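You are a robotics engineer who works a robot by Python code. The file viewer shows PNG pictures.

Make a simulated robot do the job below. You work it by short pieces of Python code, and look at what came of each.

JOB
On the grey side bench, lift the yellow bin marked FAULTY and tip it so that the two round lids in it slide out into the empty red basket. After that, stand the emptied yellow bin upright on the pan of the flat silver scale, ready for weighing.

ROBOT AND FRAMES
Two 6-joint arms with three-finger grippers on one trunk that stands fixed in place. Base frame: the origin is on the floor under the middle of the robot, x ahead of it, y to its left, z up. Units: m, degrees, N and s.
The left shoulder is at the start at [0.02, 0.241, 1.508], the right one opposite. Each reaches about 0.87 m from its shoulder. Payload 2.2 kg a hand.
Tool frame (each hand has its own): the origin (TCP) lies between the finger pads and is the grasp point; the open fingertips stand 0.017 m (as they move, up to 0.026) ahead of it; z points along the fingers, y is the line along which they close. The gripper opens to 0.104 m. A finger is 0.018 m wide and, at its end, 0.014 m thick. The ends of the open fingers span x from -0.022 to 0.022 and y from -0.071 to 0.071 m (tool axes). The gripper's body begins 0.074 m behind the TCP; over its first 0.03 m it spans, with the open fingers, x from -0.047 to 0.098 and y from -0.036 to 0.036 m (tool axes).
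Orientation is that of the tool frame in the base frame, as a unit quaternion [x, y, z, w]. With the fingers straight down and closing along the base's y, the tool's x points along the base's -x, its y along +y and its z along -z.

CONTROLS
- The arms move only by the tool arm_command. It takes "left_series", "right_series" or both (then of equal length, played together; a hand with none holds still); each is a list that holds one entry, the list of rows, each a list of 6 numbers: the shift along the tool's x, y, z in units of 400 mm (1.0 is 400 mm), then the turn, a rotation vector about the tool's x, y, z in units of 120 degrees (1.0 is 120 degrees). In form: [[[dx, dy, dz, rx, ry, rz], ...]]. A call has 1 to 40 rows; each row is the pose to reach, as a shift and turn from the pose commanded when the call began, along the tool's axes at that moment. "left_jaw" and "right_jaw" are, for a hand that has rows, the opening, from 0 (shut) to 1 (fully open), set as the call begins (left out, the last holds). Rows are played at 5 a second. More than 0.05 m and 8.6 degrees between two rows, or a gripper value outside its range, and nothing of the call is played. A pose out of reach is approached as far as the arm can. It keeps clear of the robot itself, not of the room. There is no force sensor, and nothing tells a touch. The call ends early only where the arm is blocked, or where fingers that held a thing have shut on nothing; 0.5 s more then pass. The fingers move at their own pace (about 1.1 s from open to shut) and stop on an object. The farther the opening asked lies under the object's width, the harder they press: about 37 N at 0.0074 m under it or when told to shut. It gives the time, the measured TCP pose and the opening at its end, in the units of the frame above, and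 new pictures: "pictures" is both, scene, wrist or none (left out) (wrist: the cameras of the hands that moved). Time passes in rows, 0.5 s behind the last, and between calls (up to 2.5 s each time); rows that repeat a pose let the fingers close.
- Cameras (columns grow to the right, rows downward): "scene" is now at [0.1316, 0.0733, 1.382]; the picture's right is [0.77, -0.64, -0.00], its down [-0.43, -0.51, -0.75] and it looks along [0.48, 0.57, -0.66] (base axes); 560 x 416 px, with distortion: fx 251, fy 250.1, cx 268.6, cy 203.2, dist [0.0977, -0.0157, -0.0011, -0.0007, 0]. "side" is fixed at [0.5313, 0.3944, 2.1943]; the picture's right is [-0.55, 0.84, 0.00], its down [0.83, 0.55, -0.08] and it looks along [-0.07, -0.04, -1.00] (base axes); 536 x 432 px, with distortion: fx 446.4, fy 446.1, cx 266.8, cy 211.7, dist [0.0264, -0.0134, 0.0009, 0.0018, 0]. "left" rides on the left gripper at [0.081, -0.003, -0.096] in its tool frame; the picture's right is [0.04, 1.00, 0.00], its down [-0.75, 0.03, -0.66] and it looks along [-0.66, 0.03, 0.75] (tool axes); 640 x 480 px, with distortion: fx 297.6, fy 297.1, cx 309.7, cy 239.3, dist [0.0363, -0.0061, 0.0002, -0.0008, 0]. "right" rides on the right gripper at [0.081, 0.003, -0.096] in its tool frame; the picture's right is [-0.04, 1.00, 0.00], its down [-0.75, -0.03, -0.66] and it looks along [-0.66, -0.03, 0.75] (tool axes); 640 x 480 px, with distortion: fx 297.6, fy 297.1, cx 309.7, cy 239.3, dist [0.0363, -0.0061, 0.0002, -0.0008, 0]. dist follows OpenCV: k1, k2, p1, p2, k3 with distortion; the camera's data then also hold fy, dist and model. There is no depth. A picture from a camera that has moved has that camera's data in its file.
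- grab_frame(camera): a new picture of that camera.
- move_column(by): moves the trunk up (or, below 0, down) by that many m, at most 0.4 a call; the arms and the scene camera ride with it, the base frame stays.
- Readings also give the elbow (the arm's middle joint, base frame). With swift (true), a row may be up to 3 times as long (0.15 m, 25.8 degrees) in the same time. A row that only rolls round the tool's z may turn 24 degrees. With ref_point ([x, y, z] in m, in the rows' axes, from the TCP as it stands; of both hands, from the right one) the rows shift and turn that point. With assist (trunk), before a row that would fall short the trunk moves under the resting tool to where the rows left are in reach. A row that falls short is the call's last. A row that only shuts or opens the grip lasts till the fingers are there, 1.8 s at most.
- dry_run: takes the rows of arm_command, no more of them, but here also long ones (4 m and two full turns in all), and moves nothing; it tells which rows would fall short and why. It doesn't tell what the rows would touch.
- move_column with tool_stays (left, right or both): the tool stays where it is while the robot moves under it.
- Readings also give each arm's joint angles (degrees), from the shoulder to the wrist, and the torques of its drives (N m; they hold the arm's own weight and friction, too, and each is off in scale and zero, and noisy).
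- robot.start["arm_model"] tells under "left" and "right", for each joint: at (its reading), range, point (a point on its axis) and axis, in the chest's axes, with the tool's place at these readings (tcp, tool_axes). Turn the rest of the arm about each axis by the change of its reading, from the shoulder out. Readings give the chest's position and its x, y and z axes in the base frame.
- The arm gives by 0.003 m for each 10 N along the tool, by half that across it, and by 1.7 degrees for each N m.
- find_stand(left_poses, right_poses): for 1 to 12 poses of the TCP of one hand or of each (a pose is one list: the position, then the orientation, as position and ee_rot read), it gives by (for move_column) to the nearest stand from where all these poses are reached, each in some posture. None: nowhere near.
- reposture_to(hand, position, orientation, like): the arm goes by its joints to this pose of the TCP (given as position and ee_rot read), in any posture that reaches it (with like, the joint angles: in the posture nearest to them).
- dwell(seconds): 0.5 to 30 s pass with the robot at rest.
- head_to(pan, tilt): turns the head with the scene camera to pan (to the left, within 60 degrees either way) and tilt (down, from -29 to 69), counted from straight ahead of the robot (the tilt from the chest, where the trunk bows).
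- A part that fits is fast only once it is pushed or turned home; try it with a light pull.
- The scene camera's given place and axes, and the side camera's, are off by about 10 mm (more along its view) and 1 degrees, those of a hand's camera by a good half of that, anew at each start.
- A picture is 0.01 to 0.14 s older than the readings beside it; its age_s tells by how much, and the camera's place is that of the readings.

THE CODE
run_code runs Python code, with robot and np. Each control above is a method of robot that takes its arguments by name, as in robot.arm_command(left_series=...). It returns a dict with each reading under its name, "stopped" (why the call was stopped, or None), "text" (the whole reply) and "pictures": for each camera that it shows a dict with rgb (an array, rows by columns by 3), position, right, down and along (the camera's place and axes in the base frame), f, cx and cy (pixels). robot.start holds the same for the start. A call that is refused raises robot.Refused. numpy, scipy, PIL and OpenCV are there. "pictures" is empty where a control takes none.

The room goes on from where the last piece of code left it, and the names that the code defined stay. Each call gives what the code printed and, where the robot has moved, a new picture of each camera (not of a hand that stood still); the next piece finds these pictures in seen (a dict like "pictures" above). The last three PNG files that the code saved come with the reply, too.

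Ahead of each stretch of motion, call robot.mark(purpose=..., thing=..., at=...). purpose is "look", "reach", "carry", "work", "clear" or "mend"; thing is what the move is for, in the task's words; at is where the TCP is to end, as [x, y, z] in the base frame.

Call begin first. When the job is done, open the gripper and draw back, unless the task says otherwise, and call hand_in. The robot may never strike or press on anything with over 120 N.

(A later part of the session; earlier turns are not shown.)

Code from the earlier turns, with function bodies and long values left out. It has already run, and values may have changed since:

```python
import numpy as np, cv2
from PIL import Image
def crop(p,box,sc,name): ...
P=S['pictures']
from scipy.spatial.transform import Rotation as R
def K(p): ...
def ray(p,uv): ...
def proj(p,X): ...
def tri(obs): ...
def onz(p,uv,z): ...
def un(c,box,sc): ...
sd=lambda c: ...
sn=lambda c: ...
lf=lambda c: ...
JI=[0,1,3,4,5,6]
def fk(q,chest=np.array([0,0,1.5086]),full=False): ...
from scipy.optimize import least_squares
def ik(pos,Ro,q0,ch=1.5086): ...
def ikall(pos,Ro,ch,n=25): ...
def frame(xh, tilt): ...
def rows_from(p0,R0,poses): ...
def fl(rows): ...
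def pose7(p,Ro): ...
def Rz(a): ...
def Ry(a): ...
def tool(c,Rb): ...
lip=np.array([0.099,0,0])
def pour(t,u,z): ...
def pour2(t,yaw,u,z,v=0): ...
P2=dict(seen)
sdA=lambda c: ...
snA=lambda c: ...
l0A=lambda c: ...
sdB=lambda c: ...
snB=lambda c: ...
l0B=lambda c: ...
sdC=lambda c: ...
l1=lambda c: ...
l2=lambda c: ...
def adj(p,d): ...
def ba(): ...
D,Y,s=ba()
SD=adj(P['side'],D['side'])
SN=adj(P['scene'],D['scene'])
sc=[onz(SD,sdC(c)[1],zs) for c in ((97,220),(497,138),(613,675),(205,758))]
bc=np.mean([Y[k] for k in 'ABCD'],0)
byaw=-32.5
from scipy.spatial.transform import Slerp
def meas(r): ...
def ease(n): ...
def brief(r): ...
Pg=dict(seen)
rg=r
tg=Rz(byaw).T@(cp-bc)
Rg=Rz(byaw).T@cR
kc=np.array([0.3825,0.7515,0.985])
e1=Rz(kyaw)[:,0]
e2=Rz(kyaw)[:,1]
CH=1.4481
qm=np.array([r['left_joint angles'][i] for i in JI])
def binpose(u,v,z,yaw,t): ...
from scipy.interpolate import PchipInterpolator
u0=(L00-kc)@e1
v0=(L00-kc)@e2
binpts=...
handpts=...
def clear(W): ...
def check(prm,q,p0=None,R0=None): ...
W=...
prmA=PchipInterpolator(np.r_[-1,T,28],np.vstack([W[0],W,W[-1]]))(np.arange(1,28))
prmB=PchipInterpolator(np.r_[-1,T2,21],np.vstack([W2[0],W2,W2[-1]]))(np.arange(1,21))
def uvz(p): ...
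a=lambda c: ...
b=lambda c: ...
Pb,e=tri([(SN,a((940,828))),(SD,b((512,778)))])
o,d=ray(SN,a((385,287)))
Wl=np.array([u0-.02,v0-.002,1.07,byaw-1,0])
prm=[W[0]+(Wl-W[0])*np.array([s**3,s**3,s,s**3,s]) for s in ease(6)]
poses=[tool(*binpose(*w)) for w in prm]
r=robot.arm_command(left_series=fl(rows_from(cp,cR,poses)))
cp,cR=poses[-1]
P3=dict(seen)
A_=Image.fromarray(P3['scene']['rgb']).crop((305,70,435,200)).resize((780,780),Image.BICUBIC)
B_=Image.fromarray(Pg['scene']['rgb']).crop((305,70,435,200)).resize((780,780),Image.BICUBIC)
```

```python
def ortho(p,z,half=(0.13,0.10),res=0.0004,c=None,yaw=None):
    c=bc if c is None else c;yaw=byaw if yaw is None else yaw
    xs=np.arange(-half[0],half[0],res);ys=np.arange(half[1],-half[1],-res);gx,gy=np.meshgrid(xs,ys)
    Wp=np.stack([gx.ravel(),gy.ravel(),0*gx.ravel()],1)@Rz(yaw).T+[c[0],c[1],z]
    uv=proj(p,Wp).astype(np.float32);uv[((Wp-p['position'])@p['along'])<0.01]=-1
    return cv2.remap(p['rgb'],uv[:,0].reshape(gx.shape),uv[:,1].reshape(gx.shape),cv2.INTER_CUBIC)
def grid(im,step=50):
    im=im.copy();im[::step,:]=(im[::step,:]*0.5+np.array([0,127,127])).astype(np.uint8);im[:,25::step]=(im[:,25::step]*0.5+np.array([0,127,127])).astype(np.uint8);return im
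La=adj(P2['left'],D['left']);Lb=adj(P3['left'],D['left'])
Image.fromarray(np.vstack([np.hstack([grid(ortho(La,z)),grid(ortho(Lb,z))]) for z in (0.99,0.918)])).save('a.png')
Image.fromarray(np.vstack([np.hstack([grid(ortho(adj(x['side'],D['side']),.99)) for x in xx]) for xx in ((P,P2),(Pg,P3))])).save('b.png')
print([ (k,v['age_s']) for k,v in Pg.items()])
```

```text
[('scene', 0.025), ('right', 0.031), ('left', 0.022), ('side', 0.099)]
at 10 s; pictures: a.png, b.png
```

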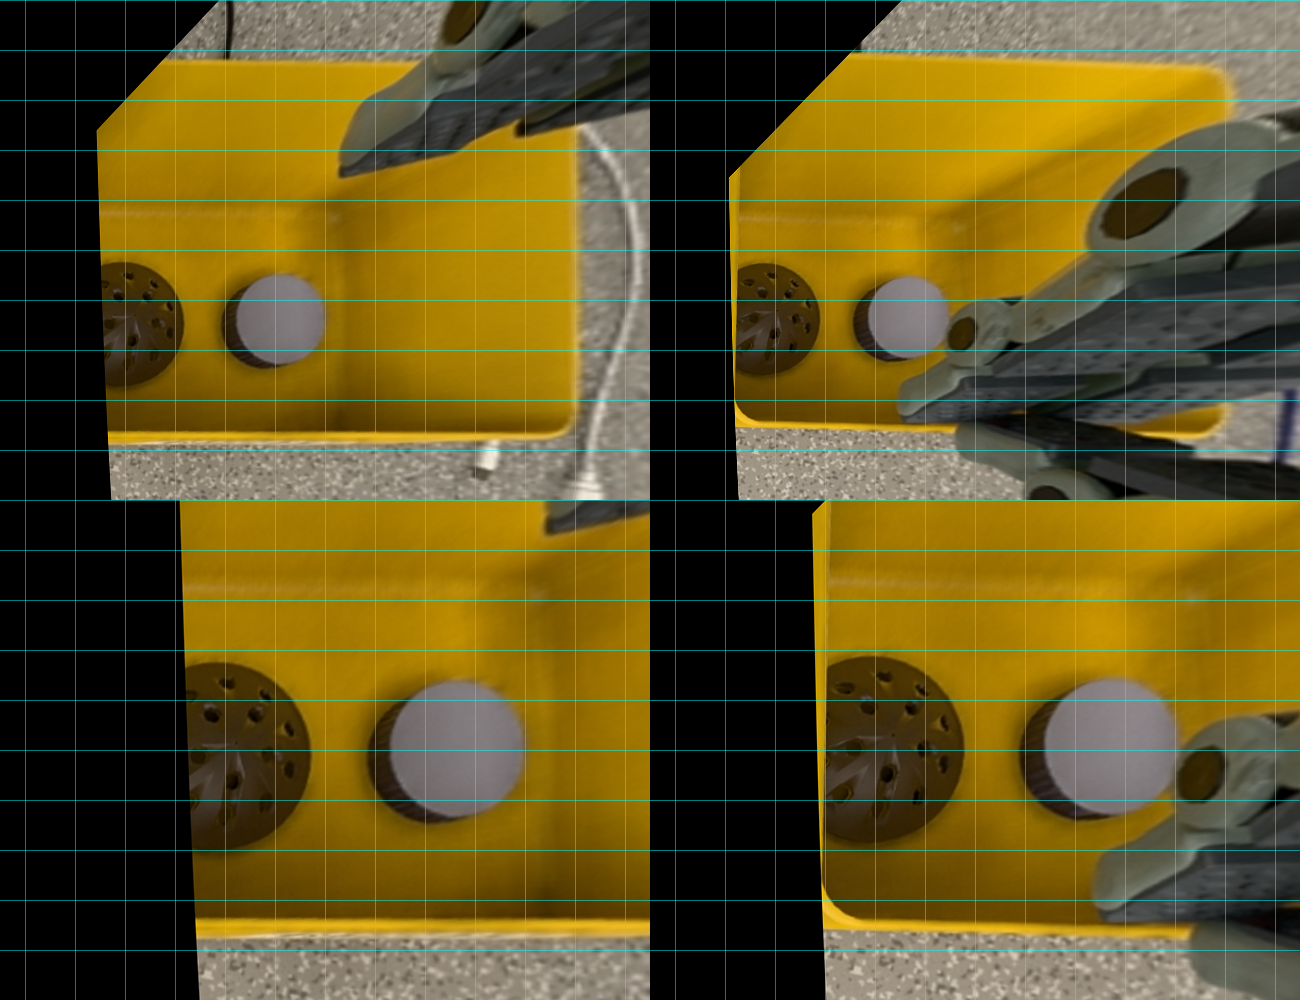

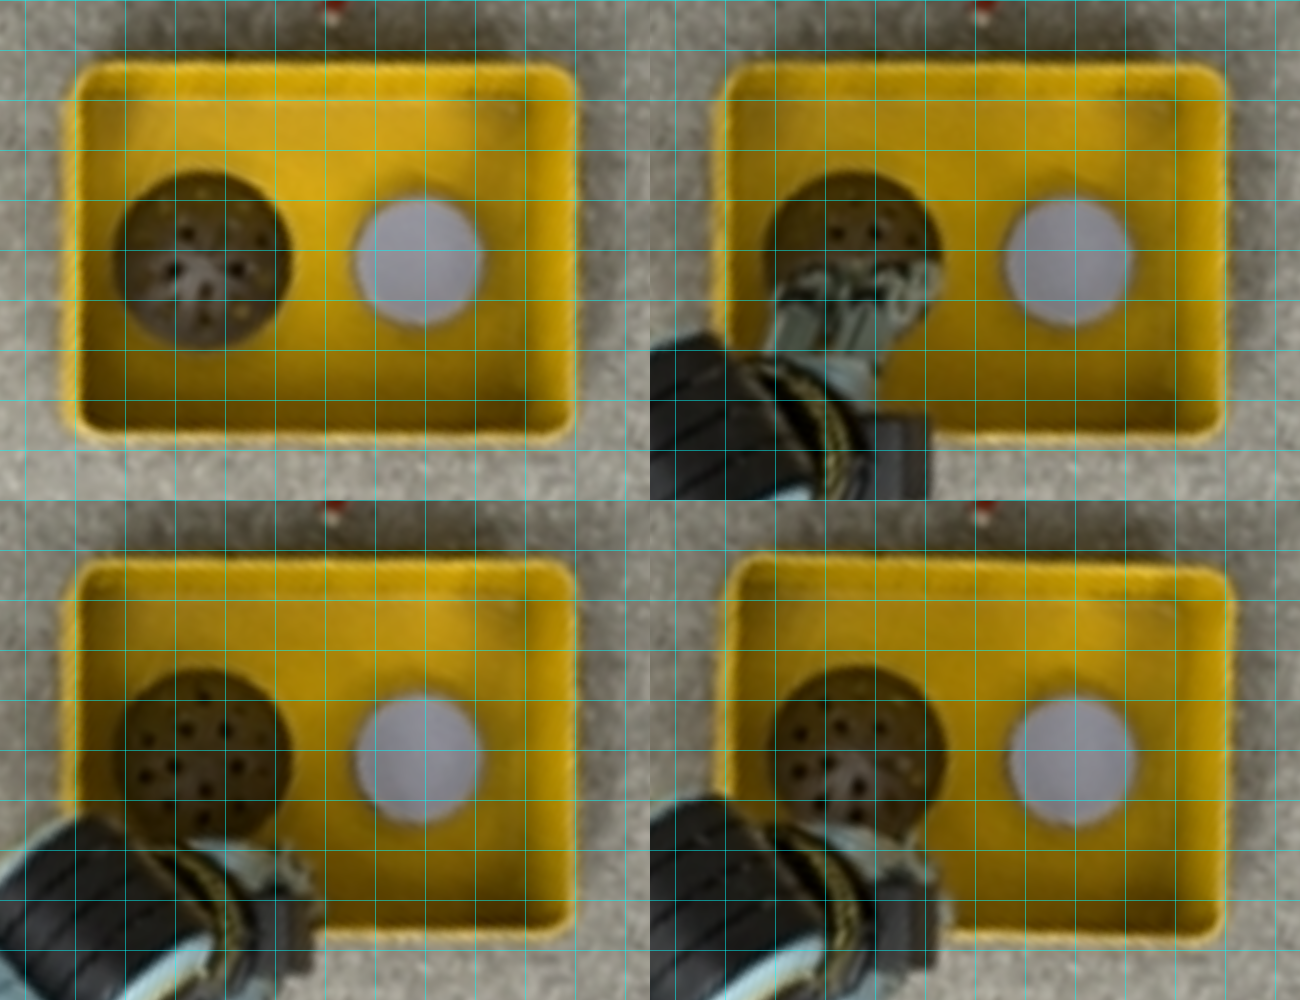

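```python
def in_tool(p,rr,uv,x):
    tp,tR=meas(rr);o,d=ray(adj(p,D['left']),uv);o=tR.T@(o-tp);d=tR.T@d;return (o+d*(x-o[0])/d[0]).round(4)
f4=lambda c:un(c,(180,130),4)
print('two-finger side',[in_tool(P3['left'],r,f4(c),.022) for c in ((517,97),(608,215),(632,260),(745,432),(865,520),(918,875))])
print('far edge',[in_tool(P3['left'],r,f4(c),-.022) for c in ((507,412),(568,545),(590,600),(668,775))])
print('thumb',[in_tool(P3['left'],r,f4(c),.009) for c in ((530,205),(460,328),(435,375),(337,543),(222,630),(195,975))])
print('thumb at grip',[in_tool(Pg['left'],rg,f4(c),.009) for c in ((507,203),(437,325),(416,373),(318,543),(205,630),(185,975))])
x=robot.grab_frame(camera='left');print(x['text'])
```

```text
two-finger side [array([0.022 , 0.0002, 0.0261]), array([0.022 , 0.0085, 0.0032]), array([ 0.022 ,  0.0102, -0.004 ]), array([ 0.022 ,  0.0168, -0.0261]), array([ 0.022 ,  0.0236, -0.0346]), array([ 0.022 ,  0.0207, -0.0598])]
far edge [array([-0.022 ,  0.001 ,  0.0274]), array([-0.022 ,  0.0083,  0.004 ]), array([-0.022 ,  0.0105, -0.0042]), array([-0.022 ,  0.017 , -0.0259])]
thumb [array([0.009 , 0.0023, 0.0267]), array([ 0.009 , -0.0046,  0.0029]), array([ 0.009 , -0.0066, -0.0045]), array([ 0.009 , -0.0131, -0.0261]), array([ 0.009 , -0.0203, -0.0351]), array([ 0.009 , -0.0171, -0.0598])]
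thumb at grip [array([ 0.009 , -0.0014,  0.0272]), array([ 0.009 , -0.0081,  0.0036]), array([ 0.009 , -0.0096, -0.0041]), array([ 0.009 , -0.0159, -0.026 ]), array([ 0.009 , -0.0229, -0.035 ]), array([ 0.009 , -0.0191, -0.0599])]
taken
at 10 s; pictures: none, as the robot has not moved
```

```python
def Rx(a): return R.from_euler('x',a,degrees=True).as_matrix()
bc0,byaw0=bc.copy(),byaw
bc=bc0+Rz(byaw0)@[0.001,0.0005,0];byaw=-34.1
def setgrip(lean,roll,tip):
    global Rg,tg
    Rg=frame([-1,0],-lean)@Rx(-roll);tg=np.array(tip)-Rg[:,2]*0.026
sc_c=np.mean(sc,0);syaw=-44.8
plc=sc_c+Rz(syaw)[:,1]*0.02;plc[2]=0.926+0.086
for lean in (23,30):
  setgrip(lean,16,[-0.008,-0.074,-0.05])
  for ch in (CH,1.51):
    print('lean',lean,'ch',ch,'grasp',ik(*tool(bc,Rz(byaw)),qm,ch)[0].round(0),'place',[(x[0].round(0),round(x[1],3)) for x in [ik(*tool(plc+[0,0,dz],Rz(syaw)),np.array([7,50,82,60,-70,-50.]),ch) for dz in (0,.08)]])
    for t,u,z in ((15,.3,1.09),(30,.16,1.08),(45,.08,1.065),(60,.015,1.048),(75,-.015,1.028),(90,-.033,1.01),(110,-.035,1.0),(135,-.03,1.01)):
        o=[]
        for yaw in (-35,-43,-52):
            q,e=ik(*tool(*binpose(u,0.015,z,yaw,t)),np.array([20,45,75,60-t,-100,-70.]),ch);o.append((q.round(0),float(round(e,3))))
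        print('  ',t,*o)
```

```text
lean 23 ch 1.4481 grasp [ 36.   5.  53.   4. -61. -34.] place [(array([ -4.,  50.,  87.,  57., -56., -46.]), np.float64(0.0)), (array([ -8.,  64.,  97.,  64., -57., -36.]), np.float64(0.0))]
   15 (array([ 13.,  51.,  90.,  42., -87., -34.]), 0.0) (array([ 13.,  53.,  86.,  47., -84., -45.]), 0.0) (array([ 15.,  54.,  80.,  51., -82., -59.]), 0.0)
   30 (array([ -6.,  75.,  92.,  57., -82., -32.]), 0.0) (array([-10.,  79.,  89.,  62., -74., -41.]), 0.0) (array([-10.,  80.,  85.,  65., -70., -54.]), 0.0)
   45 (array([ -9.,  78.,  90.,  52., -90., -36.]), 0.0) (array([-22.,  90.,  88.,  63., -74., -38.]), 0.002) (array([-23.,  90.,  85.,  63., -69., -49.]), 0.007)
   60 (array([  -3.,   70.,   86.,   34., -103.,  -47.]), 0.0) (array([-14.,  80.,  88.,  43., -91., -46.]), 0.0) (array([-26.,  90.,  86.,  51., -77., -46.]), 0.007)
   75 (array([   8.,   56.,   80.,    4., -112.,  -64.]), 0.0) (array([   0.,   62.,   84.,   11., -106.,  -63.]), 0.0) (array([-11.,  71.,  88.,  20., -96., -59.]), 0.0)
   90 (array([  16.,   44.,   70.,  -24., -112.,  -75.]), 0.0) (array([   8.,   49.,   77.,  -19., -109.,  -75.]), 0.0) (array([  -1.,   55.,   84.,  -11., -103.,  -73.]), 0.0)
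   110 (array([  28.,   32.,   48.,  -56., -107.,  -79.]), 0.0) (array([  18.,   34.,   62.,  -53., -105.,  -82.]), 0.0) (array([   8.,   38.,   73.,  -48., -101.,  -83.]), 0.0)
   135 (array([  44.,   24.,   11.,  -83., -105.,  -69.]), 0.021) (array([  37.,   24.,   19.,  -85., -103.,  -70.]), 0.0) (array([ 18.,  26.,  48., -83., -99., -79.]), 0.0)
lean 23 ch 1.51 grasp [ 40.   4.  33.   4. -46. -35.] place [(array([ -1.,  42.,  76.,  54., -53., -55.]), np.float64(0.0)), (array([ -5.,  53.,  89.,  58., -57., -44.]), np.float64(0.0))]
   15 (array([ 11.,  45.,  84.,  37., -81., -38.]), 0.0) (array([ 12.,  47.,  80.,  42., -78., -49.]), 0.0) (array([ 14.,  49.,  73.,  47., -75., -63.]), 0.0)
   30 (array([ -3.,  63.,  87.,  46., -82., -37.]), 0.0) (array([ -4.,  65.,  84.,  50., -76., -47.]), 0.0) (array([ -3.,  66.,  79.,  53., -72., -60.]), 0.0)
   45 (array([ -4.,  65.,  84.,  39., -90., -42.]), 0.0) (array([ -8.,  69.,  84.,  43., -82., -48.]), 0.0) (array([-12.,  73.,  82.,  47., -74., -56.]), 0.0)
   60 (array([  0.,  60.,  80.,  23., -99., -51.]), 0.0) (array([ -6.,  65.,  81.,  28., -91., -53.]), 0.0) (array([-13.,  71.,  82.,  32., -81., -56.]), 0.0)
   75 (array([   9.,   49.,   72.,   -3., -105.,  -63.]), 0.0) (array([   3.,   53.,   77.,    2., -100.,  -64.]), 0.0) (array([ -5.,  59.,  80.,   7., -92., -64.]), 0.0)
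   90 (array([  18.,   39.,   59.,  -28., -104.,  -70.]), 0.0) (array([  10.,   42.,   67.,  -24., -101.,  -72.]), 0.0) (array([  2.,  46.,  74., -20., -95., -72.]), 0.0)
   110 (array([ 40.,  28.,  17., -60., -97., -62.]), 0.0) (array([ 23.,  30.,  45., -56., -98., -71.]), 0.0) (array([ 12.,  33.,  59., -53., -94., -74.]), 0.0)
   135 (array([  40.,   22.,   11.,  -80., -101.,  -65.]), 0.048) (array([ 37.,  22.,  11., -83., -99., -61.]), 0.027) (array([ 34.,  23.,  11., -87., -96., -56.]), 0.005)
lean 30 ch 1.4481 grasp [ 31.   6.  58.  11. -56. -35.] place [(array([ -8.,  53.,  85.,  67., -48., -51.]), np.float64(0.0)), (array([-14.,  68.,  95.,  75., -45., -39.]), np.float64(0.0))]
   15 (array([  7.,  57.,  92.,  51., -77., -31.]), 0.0) (array([  8.,  58.,  87.,  57., -74., -44.]), 0.0) (array([ 12.,  58.,  79.,  62., -74., -60.]), 0.0)
   30 (array([-22.,  90.,  91.,  74., -61., -27.]), 0.006) (array([-22.,  90.,  87.,  78., -58., -40.]), 0.008) (array([-23.,  90.,  81.,  84., -55., -57.]), 0.004)
   45 (array([-21.,  90.,  88.,  68., -74., -31.]), 0.01) (array([-22.,  90.,  85.,  69., -71., -42.]), 0.015) (array([-22.,  90.,  80.,  71., -66., -55.]), 0.017)
   60 (array([-21.,  88.,  88.,  58., -84., -35.]), 0.0) (array([-24.,  90.,  86.,  58., -79., -41.]), 0.009) (array([-25.,  90.,  83.,  58., -74., -51.]), 0.018)
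   75 (array([   4.,   62.,   82.,   18., -109.,  -56.]), 0.0) (array([  -5.,   70.,   86.,   26., -101.,  -55.]), 0.0) (array([-23.,  85.,  89.,  40., -85., -48.]), 0.0)
   90 (array([  14.,   48.,   74.,  -13., -113.,  -71.]), 0.0) (array([   6.,   53.,   81.,   -7., -109.,  -71.]), 0.0) (array([  -4.,   60.,   87.,    2., -102.,  -68.]), 0.0)
   110 (array([  26.,   34.,   55.,  -48., -109.,  -80.]), 0.0) (array([  16.,   37.,   67.,  -44., -107.,  -82.]), 0.0) (array([   7.,   41.,   78.,  -39., -103.,  -82.]), 0.0)
   135 (array([  46.,   24.,   11.,  -78., -104.,  -67.]), 0.012) (array([  30.,   25.,   36.,  -78., -103.,  -77.]), 0.0) (array([ 16.,  27.,  56., -76., -99., -82.]), 0.0)
lean 30 ch 1.51 grasp [ 35.   6.  40.  12. -42. -38.] place [(array([ -3.,  44.,  74.,  66., -46., -62.]), np.float64(0.0)), (array([ -9.,  56.,  88.,  69., -48., -48.]), np.float64(0.0))]
   15 (array([  6.,  50.,  86.,  46., -72., -36.]), 0.0) (array([  7.,  51.,  80.,  52., -70., -49.]), 0.0) (array([ 12.,  52.,  72.,  57., -70., -65.]), 0.0)
   30 (array([-12.,  71.,  88.,  58., -68., -33.]), 0.0) (array([-12.,  72.,  83.,  62., -64., -46.]), 0.0) (array([ -8.,  71.,  77.,  66., -63., -62.]), 0.0)
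   45 (array([-14.,  75.,  86.,  53., -77., -36.]), 0.0) (array([-19.,  79.,  84.,  58., -69., -43.]), 0.0) (array([-22.,  82.,  80.,  62., -61., -54.]), 0.0)
   60 (array([ -7.,  68.,  82.,  37., -91., -44.]), 0.0) (array([-14.,  74.,  83.,  42., -82., -47.]), 0.0) (array([-24.,  81.,  82.,  48., -69., -50.]), 0.0)
   75 (array([   5.,   55.,   76.,   10., -103.,  -58.]), 0.0) (array([ -2.,  59.,  79.,  15., -97., -59.]), 0.0) (array([-10.,  65.,  82.,  20., -87., -59.]), 0.0)
   90 (array([  15.,   43.,   65.,  -18., -105.,  -68.]), 0.0) (array([   8.,   46.,   72.,  -13., -101.,  -69.]), 0.0) (array([ -1.,  51.,  78.,  -8., -95., -69.]), 0.0)
   110 (array([  31.,   30.,   37.,  -50., -101.,  -69.]), 0.0) (array([ 20.,  32.,  54., -47., -99., -74.]), 0.0) (array([ 10.,  35.,  66., -44., -96., -76.]), 0.0)
   135 (array([  42.,   22.,   11.,  -75., -100.,  -63.]), 0.038) (array([ 39.,  22.,  11., -79., -98., -60.]), 0.016) (array([ 26.,  23.,  31., -79., -96., -66.]), 0.0)
at 10 s; pictures: none, as the robot has not moved
```

```python
setgrip(23,16,[-0.008,-0.074,-0.052])
pg,Rgr=tool(bc,Rz(byaw))
cp,cR=meas(r)
tip0=cp+cR[:,2]*0.026;tip1=pg+Rgr[:,2]*0.026
print(Rz(byaw).T@(tip0-bc),Rz(byaw).T@(tip1-bc))
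sl=Slerp([0,1],R.from_matrix([cR,Rgr]))
sm=lambda s:(lambda x:x*x*(3-2*x))(np.clip(s,0,1))
poses=[];n=11
for i in range(1,n+1):
    h=sm(i/6);vz=sm((i-3)/(n-3))
    tp=tip0+(tip1-tip0)*np.array([h,h,vz])+Rz(byaw)[:,1]*0.003*np.sin(np.pi*i/n);Ro=sl(h).as_matrix()
    poses.append((tp-Ro[:,2]*0.026,Ro))
rows=fl(rows_from(cp,cR,poses))
d=robot.dry_run(left_series=rows);print(d['text'])
if 'fall short' not in d['text']:
    robot.mark(purpose="mend",thing="yellow bin marked FAULTY",at=[float(x) for x in pg])
    r=robot.arm_command(left_series=rows,left_jaw=0.4);brief(r);print(pg)
    cp,cR=poses[-1]
```

```text
[-0.031  -0.0709  0.0307] [-0.008 -0.074 -0.052]
every row is in reach
stopped None
clock 12.8
left_position [0.6579, 0.2925, 0.9615]
left_ee_rot [0.259, 0.935, 0.072, 0.231]
left_opening 0.0412
left_joint angles [35.3, 4.9, 0.0, 53.4, 4.6, -60.7, -34.1]
left_joint torques [19.26, 1.66, -0.66, 9.04, -0.07, 0.69, -0.1]
chest position [0.0011, -0.0003, 1.4481]
[0.6578 0.2911 0.9611]
at 13 s; pictures: scene, left, side
```

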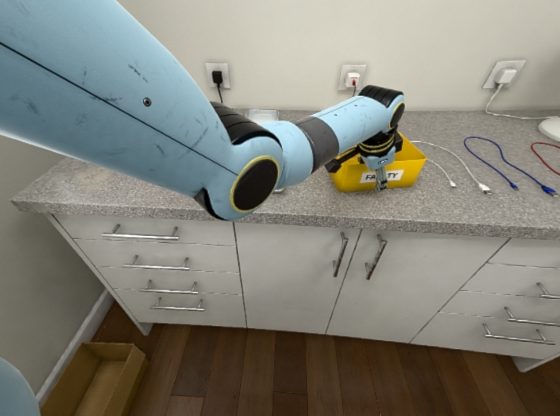

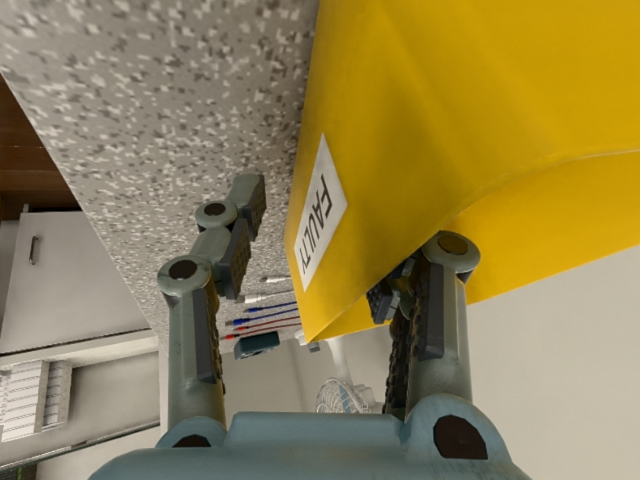

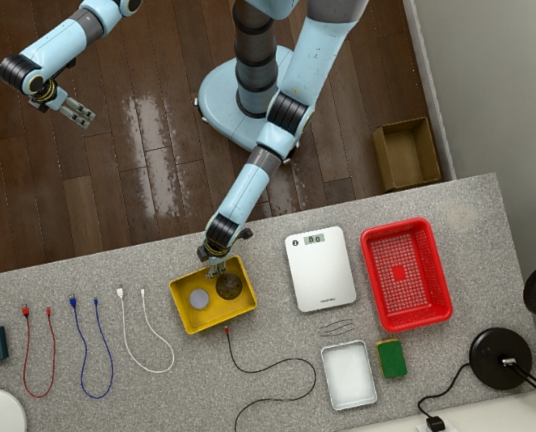

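```python
P4=dict(seen);r4=r
r=robot.arm_command(left_series=[[[0,0,0,0,0,0]]*4],left_jaw=0.0);brief(r);print(r['text'][-200:])
```

```text
stopped None
clock 14.9
left_position [0.657, 0.2918, 0.9605]
left_ee_rot [0.259, 0.936, 0.07, 0.229]
left_opening 0.0042
left_joint angles [35.3, 4.9, 0.0, 53.4, 4.8, -60.9, -34.2]
left_joint torques [20.37, 2.46, 0.03, 9.49, -0.06, 0.99, -0.14]
chest position [0.0013, -0.0002, 1.4481]
200.0]
trunk travel left (down, up): [-0.64, 0.102]
chest position: [0.0013, -0.0002, 1.4481]
chest axes: [[1.0, 0.0, -0.0027], [0.0, 1.0, -0.0001], [0.0027, 0.0001, 1.0]]
head pan, tilt: [50.1, 41.5]
at 15 s; pictures: scene, left, side
```

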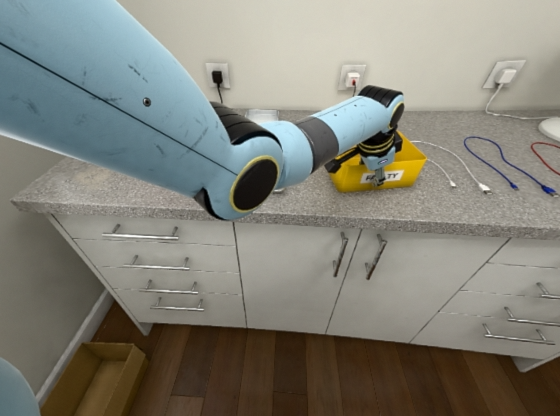

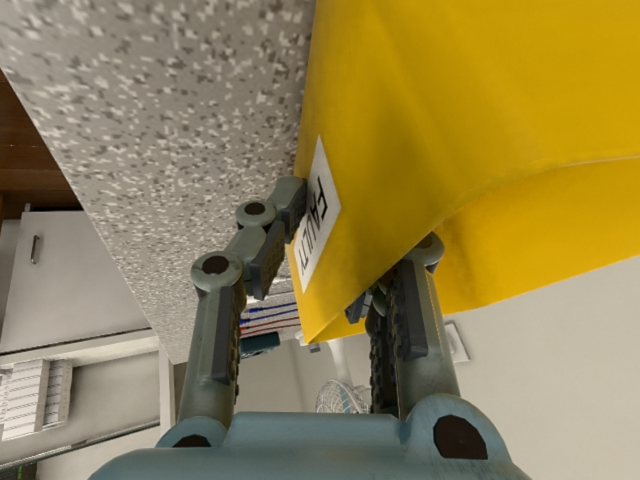

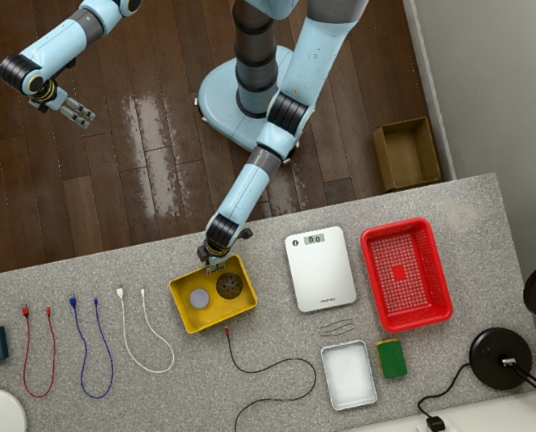

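```python
P5=dict(seen);r5=r
poses=[(cp+np.array([0,0,0.03*s]),cR) for s in ease(5)]
robot.mark(purpose="carry",thing="yellow bin marked FAULTY",at=[float(x) for x in poses[-1][0]])
r=robot.arm_command(left_series=fl(rows_from(cp,cR,poses)));brief(r)
cp,cR=poses[-1]
```

```text
stopped None
clock 16.3
left_position [0.6561, 0.2913, 0.991]
left_ee_rot [0.259, 0.936, 0.07, 0.229]
left_opening 0.0042
left_joint angles [34.8, 5.2, 0.0, 59.8, 4.8, -66.9, -33.7]
left_joint torques [20.82, 2.2, -0.4, 10.05, -0.04, 1.03, -0.18]
chest position [0.0014, -0.0001, 1.4481]
at 16 s; pictures: scene, left, side
```

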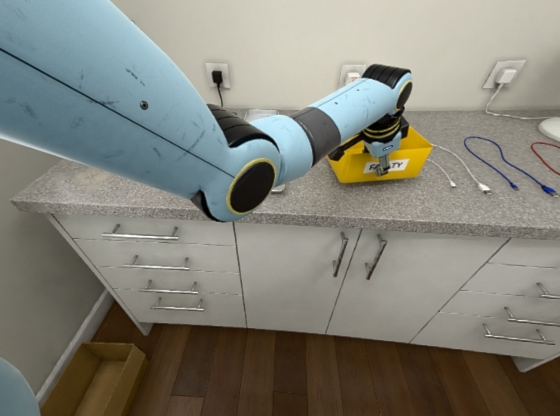

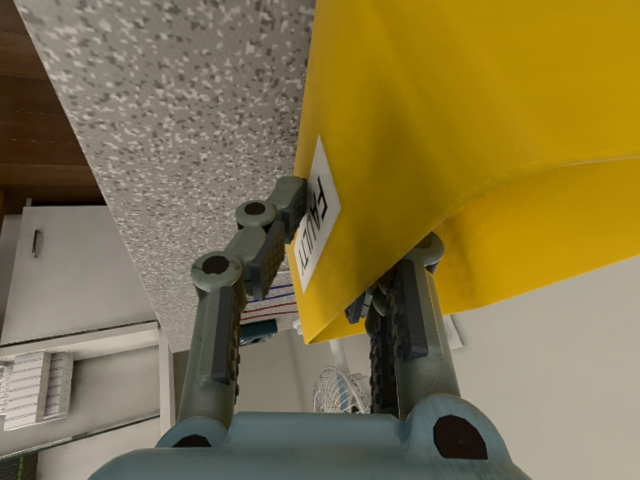

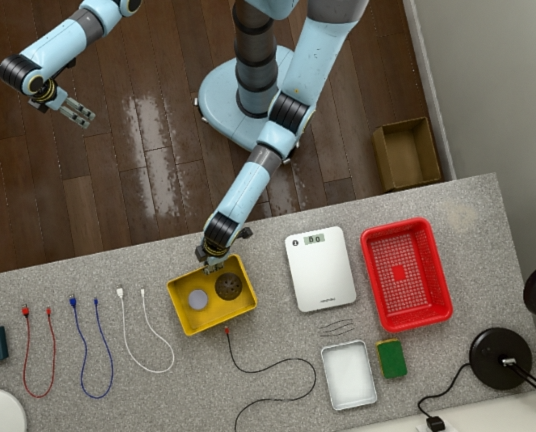

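```python
P6=dict(seen);r6=r
def ymask(p):
    h=cv2.cvtColor(p['rgb'],cv2.COLOR_RGB2HSV).astype(int)
    return ((h[...,0]>17)&(h[...,0]<32)&(h[...,1]>150)&(h[...,2]>60)).astype(np.uint8)
def rimloop(z,a=.1005,b=.0755,rc=.013):
    o=[]
    for (sx,sy),a0 in (((1,1),0),((-1,1),90),((-1,-1),180),((1,-1),270)):
        for t in np.radians(a0+np.linspace(0,90,7)):o.append([sx*(a-rc)+rc*np.cos(t),sy*(b-rc)+rc*np.sin(t),z])
    o=np.array(o+[o[0]]);return np.vstack([np.linspace(o[i],o[i+1],max(2,int(np.linalg.norm(o[i+1]-o[i])/.002))) for i in range(len(o)-1)])
def overlay(p,c,Rb,sc=2,box=None):
    im=cv2.resize(p['rgb'],None,fx=sc,fy=sc,interpolation=cv2.INTER_CUBIC)
    for z,col in ((0,(0,0,255)),(-.086,(255,0,255))):
        Wp=c+rimloop(z)@Rb.T;cc=(Wp-p['position']);ok=(cc@p['along'])/np.linalg.norm(cc,axis=1)>0.55
        for u,v in proj(p,Wp[ok]):cv2.circle(im,(int((u+.5)*sc),int((v+.5)*sc)),1,col,-1)
    return im if box is None else im[box[1]*sc:box[3]*sc,box[0]*sc:box[2]*sc]
L4=adj(P4['left'],D['left']);L6=adj(P6['left'],D['left'])
Image.fromarray(overlay(L4,bc,Rz(byaw),3,(240,0,640,380))).save('a.png')
def binof(rr):
    tp,tR=meas(rr);Rb=tR@Rg.T;return tp-Rb@tg,Rb
Image.fromarray(overlay(L6,*binof(r6),3,(240,0,640,380))).save('b.png')
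```

```text
at 16 s; pictures: a.png, b.png
```

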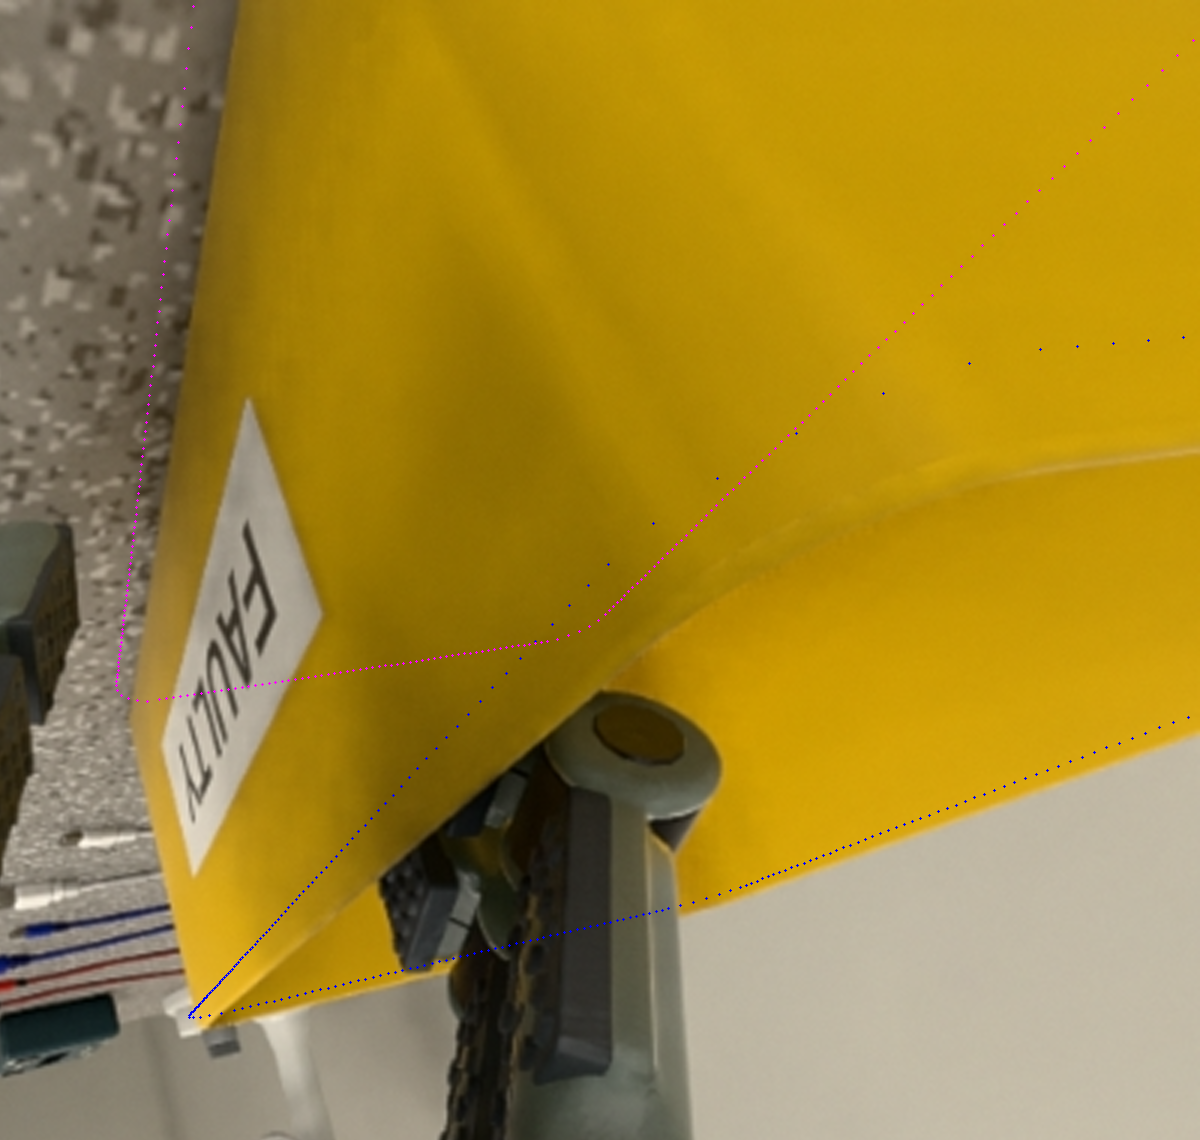

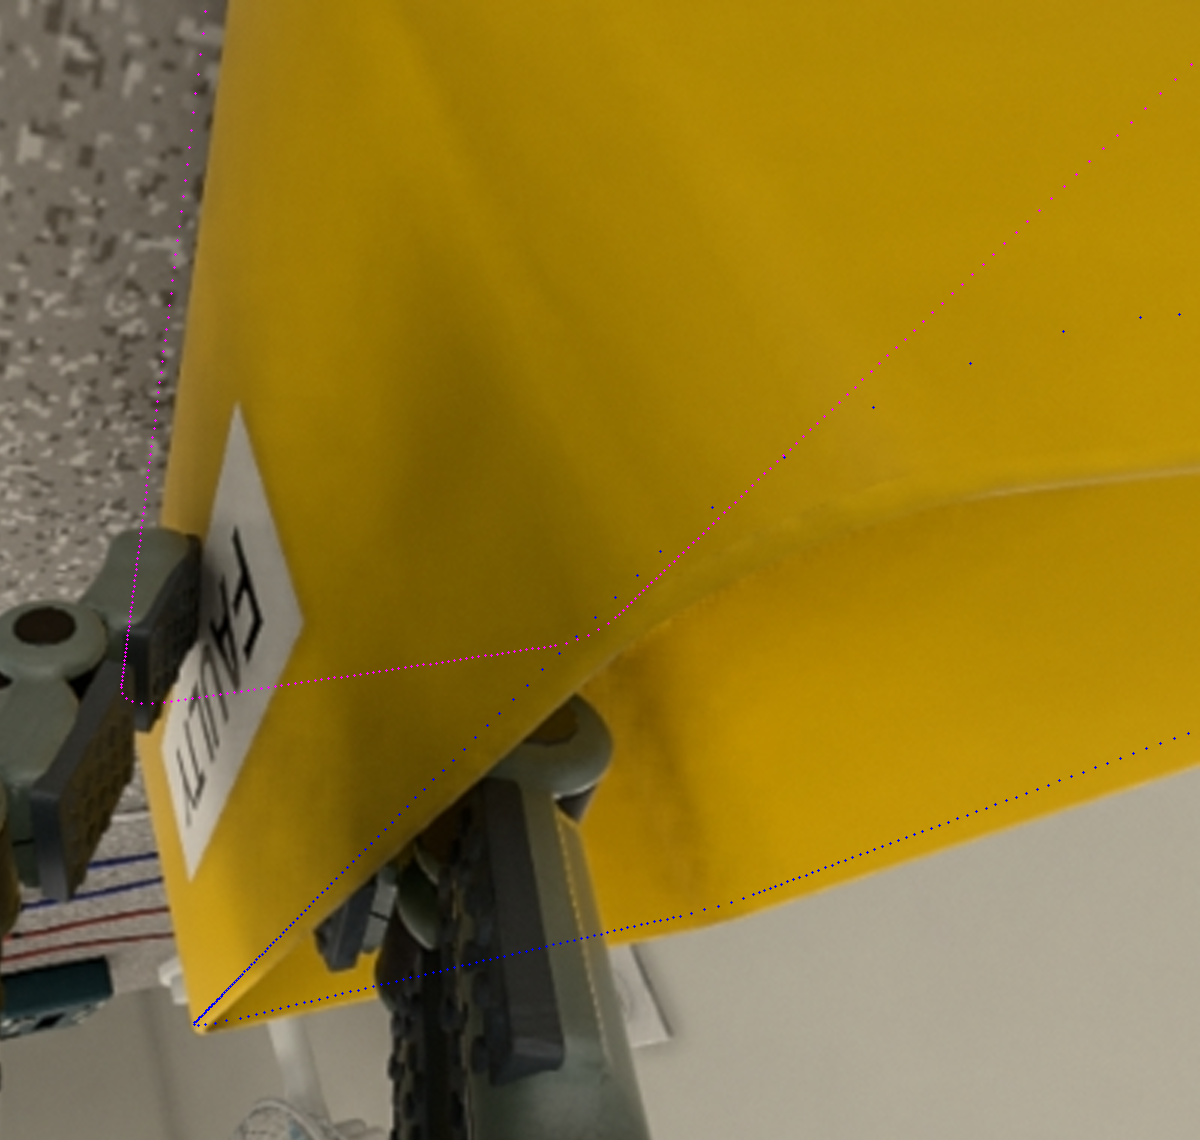

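```python
f3=lambda c:un(c,(240,0),3)
Rb4=Rz(byaw);c4=bc+Rb4@[0,0.0025,0.002]
def onplane(p,uv,ax,val):
    o,d=ray(p,uv);o=Rb4.T@(o-c4);d=Rb4.T@d;return o+d*(val-o[ax])/d[ax]
a4=[(248,398),(323,613),(193,877),(162,745),(207,1027)];a6=[(237,402),(303,622),(190,882),(161,745),(203,1032)]
Q=np.array([onplane(L4,f3(c),1,-.0755) for c in a4]);print(Q)
lines=[([onplane(L4,f3(c),1,.0755) for c in ((1200,733),(800,877))],[(1200,763),(800,897)]),([onplane(L4,f3(c),0,.1) for c in ((690,912),(300,1008))],[(690,928),(300,1015)]),([onplane(L4,f3(c),0,-.0985) for c in ((1200,452),(1000,478))],[(1200,468),(1000,491)])]
c6=c4+[0,0,.03]
def f(x):
    Rb=Rb4@R.from_rotvec(x[3:]).as_matrix();c=c6+Rb4@x[:3]
    res=list((proj(L6,c+Q@Rb.T)-np.array([f3(a) for a in a6])).ravel())
    for Pq,px in lines:
        u=proj(L6,c+np.array(Pq)@Rb.T);n=u[1]-u[0];n=np.array([-n[1],n[0]])/np.linalg.norm(n)
        res+=[(np.array(f3(a))-u[0])@n for a in px]
    return np.array(res)
s=least_squares(f,np.zeros(6));print(s.x[:3],np.degrees(s.x[3:]),np.abs(s.fun).max())
Rb6=Rb4@R.from_rotvec(s.x[3:]).as_matrix();cb6=bc+[0,0,.03]+Rb4@s.x[:3]
tp,tR=meas(r6);tg=Rb6.T@(tp-cb6);Rg=Rb6.T@tR;print(tg)
lampc=kc+e1*-.22+e2*.062;lampc[2]=1.24
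def lampgap(Wp):
    h=np.maximum(np.linalg.norm((Wp-lampc)[:,:2],axis=1)-.07,0);v=np.maximum(1.222-Wp[:,2],0);return round(float(np.hypot(h,v).min()),3)
def check(prm,q,p0,R0):
    out=[]
    for w in prm:
        c,Rb=binpose(*w);p,Ro=tool(c,Rb);q,e=ik(p,Ro,q,CH)
        st=(round(float(np.linalg.norm(p-p0)),3),round(float(np.degrees(R.from_matrix(R0.T@Ro).magnitude())),1))
        p0,R0=p,Ro;out.append((p,Ro));Wb=c+binpts@Rb.T;Wh=p+handpts@Ro.T
        print(np.round(w,3),q.round(0),round(e,3),'bin',clear(Wb),'hand',clear(Wh),'lamp',lampgap(np.vstack([Wb,Wh])),st)
    return out,q
def spl(T,W): return PchipInterpolator(np.r_[-1,T,T[-1]+1],np.vstack([W[0],W,W[-1]]))(np.arange(1,T[-1]+1))
L00=cb6+Rb6@lip;u0=(L00-kc)@e1;v0=(L00-kc)@e2
W=np.array([[u0,v0,L00[2],-33.5,0],[u0-.06,v0+.008,1.07,-33.5,0],[.40,-.01,1.095,-33.5,4],[.25,.018,1.095,-33,16],[.10,.03,1.073,-33,38],[.05,.03,1.062,-33,50]])
prmA=spl([0,4,9,14,20,24],W)
qm=np.array([r['left_joint angles'][i] for i in JI])
posA,qA=check(prmA,qm,cp,cR)
W2=np.array([W[-1],[.012,.028,1.048,-34,61],[-.018,.022,1.03,-39,75],[-.035,.016,1.011,-45,91],[-.036,.01,1.002,-49,112],[-.033,.005,1.008,-52,130]])
prmB=spl([0,4,8,12,17,23],W2);print()
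posB,qB=check(prmB,qA,*posA[-1])
print(robot.dry_run(left_series=fl(rows_from(cp,cR,posA+posB[::2])))['text'])
```

```text
[[-0.0451 -0.0755 -0.0561]
 [-0.0458 -0.0755 -0.0251]
 [ 0.058  -0.0755 -0.0257]
 [ 0.0575 -0.0755 -0.0562]
 [ 0.0822 -0.0755  0.0019]]
[-0.0003 -0.0037  0.0002] [0.9077 0.1776 0.7865] 0.9503769755972371
[-0.02   -0.0784 -0.0281]
[  0.613  -0.052   1.026 -33.5     0.   ] [ 34.   6.  61.   7. -69. -34.] 0.0 bin (0.305, 0.94) hand (0.274, 1.016) lamp 0.58 (0.01, 1.2)
[  0.598  -0.051   1.041 -33.5     0.   ] [ 33.   8.  67.   8. -72. -34.] 0.0 bin (0.291, 0.955) hand (0.264, 1.031) lamp 0.562 (0.021, 0.0)
[  0.579  -0.048   1.058 -33.5     0.   ] [ 31.  10.  72.  10. -76. -34.] 0.0 bin (0.271, 0.972) hand (0.252, 1.048) lamp 0.54 (0.026, 0.0)
[  0.558  -0.045   1.07  -33.5     0.   ] [ 29.  13.  77.  13. -79. -34.] 0.0 bin (0.251, 0.984) hand (0.238, 1.06) lamp 0.517 (0.024, 0.0)
[  0.534  -0.04    1.077 -33.5     0.224] [ 27.  16.  81.  16. -81. -34.] 0.0 bin (0.226, 0.991) hand (0.221, 1.068) lamp 0.492 (0.026, 0.2)
[  0.503  -0.034   1.084 -33.5     0.832] [ 25.  21.  84.  20. -83. -33.] 0.0 bin (0.195, 0.998) hand (0.202, 1.077) lamp 0.459 (0.033, 0.6)
[  0.468  -0.025   1.09  -33.5     1.728] [ 22.  26.  87.  25. -84. -32.] 0.0 bin (0.16, 1.004) hand (0.185, 1.086) lamp 0.423 (0.037, 0.9)
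[  0.433  -0.017   1.094 -33.5     2.816] [ 20.  32.  89.  31. -84. -32.] 0.0 bin (0.126, 1.008) hand (0.166, 1.095) lamp 0.387 (0.037, 1.1)
[  0.4    -0.01    1.095 -33.5     4.   ] [ 17.  37.  91.  35. -84. -31.] 0.0 bin (0.095, 1.009) hand (0.15, 1.101) lamp 0.354 (0.034, 1.2)
[  0.369  -0.004   1.095 -33.448   5.555] [ 14.  42.  91.  40. -83. -31.] 0.0 bin (0.069, 1.009) hand (0.141, 1.107) lamp 0.324 (0.032, 1.6)
[  0.338   0.003   1.095 -33.324   7.704] [ 12.  48.  92.  44. -82. -31.] 0.0 bin (0.055, 1.01) hand (0.137, 1.116) lamp 0.294 (0.032, 2.2)
[  0.308   0.009   1.095 -33.176  10.276] [ 10.  52.  92.  47. -82. -31.] 0.0 bin (0.058, 1.01) hand (0.143, 1.126) lamp 0.266 (0.032, 2.6)
[  0.278   0.014   1.095 -33.052  13.099] [  8.  57.  91.  50. -82. -31.] 0.0 bin (0.06, 1.011) hand (0.154, 1.138) lamp 0.239 (0.03, 2.8)
[  0.25    0.018   1.095 -33.     16.   ] [  5.  62.  91.  53. -82. -31.] 0.0 bin (0.058, 1.012) hand (0.165, 1.149) lamp 0.212 (0.029, 2.9)
[  0.222   0.021   1.094 -33.     19.176] [  2.  66.  91.  56. -81. -32.] 0.0 bin (0.053, 1.013) hand (0.176, 1.161) lamp 0.186 (0.028, 3.2)
[  0.194   0.024   1.091 -33.     22.809] [ -0.  70.  90.  58. -81. -33.] 0.0 bin (0.044, 1.011) hand (0.187, 1.172) lamp 0.161 (0.028, 3.6)
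[  0.167   0.026   1.086 -33.     26.704] [ -2.  73.  89.  59. -82. -34.] 0.0 bin (0.029, 1.01) hand (0.19, 1.173) lamp 0.138 (0.026, 3.9)
[  0.141   0.028   1.081 -33.     30.664] [ -4.  74.  87.  59. -83. -35.] 0.0 bin (0.022, 1.007) hand (0.188, 1.173) lamp 0.117 (0.024, 4.0)
[  0.119   0.03    1.077 -33.     34.494] [ -5.  75.  86.  57. -85. -37.] 0.0 bin (0.021, 1.006) hand (0.187, 1.172) lamp 0.099 (0.02, 3.8)
[  0.1     0.03    1.073 -33.     38.   ] [ -4.  76.  85.  56. -87. -38.] 0.0 bin (0.02, 1.005) hand (0.187, 1.172) lamp 0.084 (0.016, 3.5)
[  0.083   0.03    1.07  -33.     41.719] [ -3.  75.  85.  52. -91. -40.] 0.0 bin (0.02, 1.005) hand (0.186, 1.171) lamp 0.071 (0.014, 3.7)
[  0.067   0.03    1.066 -33.     45.639] [ -1.  73.  84.  48. -94. -43.] 0.0 bin (0.021, 1.006) hand (0.186, 1.171) lamp 0.059 (0.013, 3.9)
[  0.055   0.03    1.063 -33.     48.74 ] [  0.  71.  83.  44. -97. -45.] 0.0 bin (0.021, 1.006) hand (0.185, 1.17) lamp 0.05 (0.009, 3.1)
[  0.05    0.03    1.062 -33.     50.   ] [  1.  71.  83.  42. -99. -46.] 0.0 bin (0.022, 1.007) hand (0.184, 1.169) lamp 0.047 (0.003, 1.3)

[  0.046   0.03    1.061 -33.078  51.141] [   2.   70.   82.   41. -100.  -47.] 0.0 bin (0.022, 1.007) hand (0.183, 1.168) lamp 0.045 (0.003, 1.1)
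[  0.035   0.029   1.057 -33.292  53.96 ] [   3.   69.   82.   37. -102.  -49.] 0.0 bin (0.021, 1.006) hand (0.181, 1.166) lamp 0.039 (0.007, 2.8)
[  0.023   0.029   1.052 -33.609  57.549] [   4.   67.   81.   32. -104.  -52.] 0.0 bin (0.021, 1.006) hand (0.177, 1.162) lamp 0.033 (0.008, 3.6)
[  0.012   0.028   1.048 -34.     61.   ] [   6.   65.   80.   27. -106.  -55.] 0.0 bin (0.021, 1.006) hand (0.174, 1.159) lamp 0.03 (0.006, 3.5)
[  0.004   0.027   1.044 -34.76   64.22 ] [   7.   63.   79.   22. -107.  -57.] 0.0 bin (0.021, 1.006) hand (0.17, 1.155) lamp 0.029 (0.004, 3.3)
[ -0.004   0.025   1.039 -36.027  67.673] [   7.   62.   79.   17. -108.  -60.] 0.0 bin (0.022, 1.007) hand (0.165, 1.15) lamp 0.03 (0.004, 3.7)
[ -0.012   0.024   1.035 -37.53   71.29 ] [   7.   60.   79.   12. -109.  -63.] 0.0 bin (0.022, 1.007) hand (0.16, 1.145) lamp 0.027 (0.003, 3.9)
[ -0.018   0.022   1.03  -39.     75.   ] [   8.   58.   78.    6. -109.  -66.] 0.0 bin (0.023, 1.008) hand (0.154, 1.139) lamp 0.023 (0.002, 4.0)
[ -0.024   0.02    1.025 -40.507  78.832] [   8.   56.   78.    0. -109.  -69.] 0.0 bin (0.024, 1.008) hand (0.148, 1.133) lamp 0.02 (0.002, 4.1)
[ -0.029   0.019   1.02  -42.154  82.82 ] [   8.   54.   78.   -6. -109.  -72.] 0.0 bin (0.027, 1.009) hand (0.14, 1.125) lamp 0.02 (0.002, 4.3)
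[ -0.033   0.017   1.015 -43.725  86.897] [   8.   52.   77.  -12. -108.  -74.] 0.0 bin (0.027, 1.01) hand (0.133, 1.118) lamp 0.026 (0.003, 4.4)
[ -0.035   0.016   1.011 -45.     91.   ] [   8.   49.   77.  -19. -108.  -77.] 0.0 bin (0.026, 1.011) hand (0.126, 1.111) lamp 0.036 (0.005, 4.3)
[ -0.035   0.015   1.008 -45.992  95.241] [   9.   46.   76.  -26. -107.  -79.] 0.0 bin (0.023, 1.008) hand (0.118, 1.103) lamp 0.051 (0.007, 4.4)
[ -0.036   0.013   1.006 -46.87   99.651] [  10.   43.   74.  -33. -106.  -81.] 0.0 bin (0.021, 1.006) hand (0.108, 1.093) lamp 0.066 (0.008, 4.5)
[ -0.036   0.012   1.004 -47.652 104.04 ] [  11.   40.   72.  -40. -105.  -83.] 0.0 bin (0.019, 1.004) hand (0.098, 1.083) lamp 0.082 (0.008, 4.5)
[ -0.036   0.011   1.003 -48.356 108.22 ] [  12.   38.   70.  -47. -104.  -84.] 0.0 bin (0.018, 1.003) hand (0.089, 1.074) lamp 0.095 (0.008, 4.2)
[ -0.036   0.01    1.002 -49.    112.   ] [  12.   36.   68.  -52. -103.  -84.] 0.0 bin (0.017, 1.002) hand (0.08, 1.065) lamp 0.107 (0.007, 3.8)
[ -0.036   0.009   1.002 -49.653 115.776] [  13.   34.   66.  -57. -103.  -84.] 0.0 bin (0.017, 1.002) hand (0.072, 1.054) lamp 0.117 (0.008, 3.8)
[ -0.035   0.008   1.004 -50.329 119.794] [  14.   32.   64.  -63. -102.  -84.] 0.0 bin (0.019, 1.004) hand (0.062, 1.041) lamp 0.127 (0.008, 4.1)
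[ -0.034   0.007   1.005 -50.965 123.638] [  14.   31.   61.  -68. -101.  -84.] 0.0 bin (0.02, 1.005) hand (0.053, 1.029) lamp 0.136 (0.008, 3.9)
[ -0.034   0.006   1.006 -51.498 126.897] [  15.   29.   59.  -72. -101.  -83.] 0.0 bin (0.021, 1.006) hand (0.046, 1.019) lamp 0.141 (0.007, 3.3)
[ -0.033   0.005   1.008 -51.864 129.155] [  15.   28.   57.  -75. -101.  -83.] 0.0 bin (0.023, 1.008) hand (0.041, 1.012) lamp 0.145 (0.005, 2.3)
[ -0.033   0.005   1.008 -52.    130.   ] [  15.   28.   56.  -76. -101.  -82.] 0.0 bin (0.023, 1.008) hand (0.039, 1.01) lamp 0.147 (0.002, 0.9)
every row is in reach
at 16 s; pictures: scene, side
```

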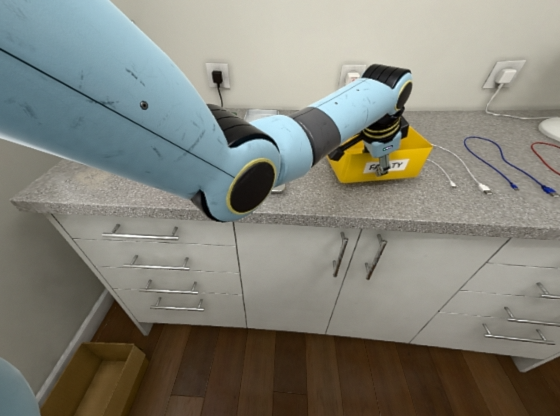

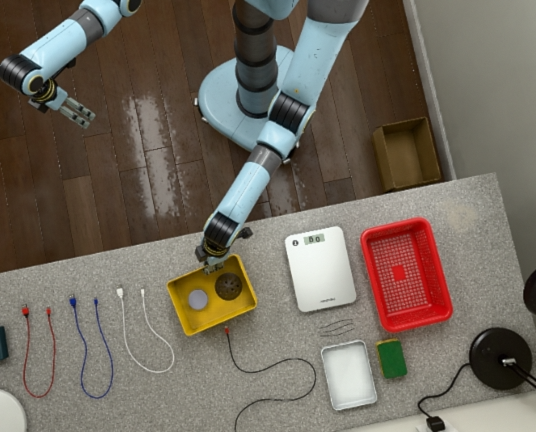

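```python
W=np.array([[u0,v0,L00[2],-33.5,0],[u0-.06,v0+.008,1.07,-33.5,0],[.40,-.01,1.095,-33.5,4],[.25,.018,1.095,-33,16],[.105,.03,1.075,-33,38],[.06,.028,1.063,-33,50]])
prmA=spl([0,4,9,14,20,24],W)
posA=[tool(*binpose(*w)) for w in prmA]
robot.mark(purpose="carry",thing="yellow bin marked FAULTY",at=[float(x) for x in posA[-1][0]])
r=robot.arm_command(left_series=fl(rows_from(cp,cR,posA)));brief(r)
cp,cR=posA[-1];print(cp,R.from_matrix(cR).as_quat())
```

```text
stopped None
clock 21.5
left_position [0.3207, 0.7184, 1.1365]
left_ee_rot [0.307, 0.916, 0.181, -0.184]
left_opening 0.0042
left_joint angles [2.3, 69.8, 0.0, 83.9, 41.4, -100.6, -45.3]
left_joint torques [9.62, 19.66, -0.23, 2.81, -1.17, -0.28, -0.04]
chest position [0.0009, 0.0003, 1.4481]
[0.3206 0.7187 1.1361] [ 0.3057  0.9161  0.1824 -0.1846]
at 22 s; pictures: scene, left, side
```

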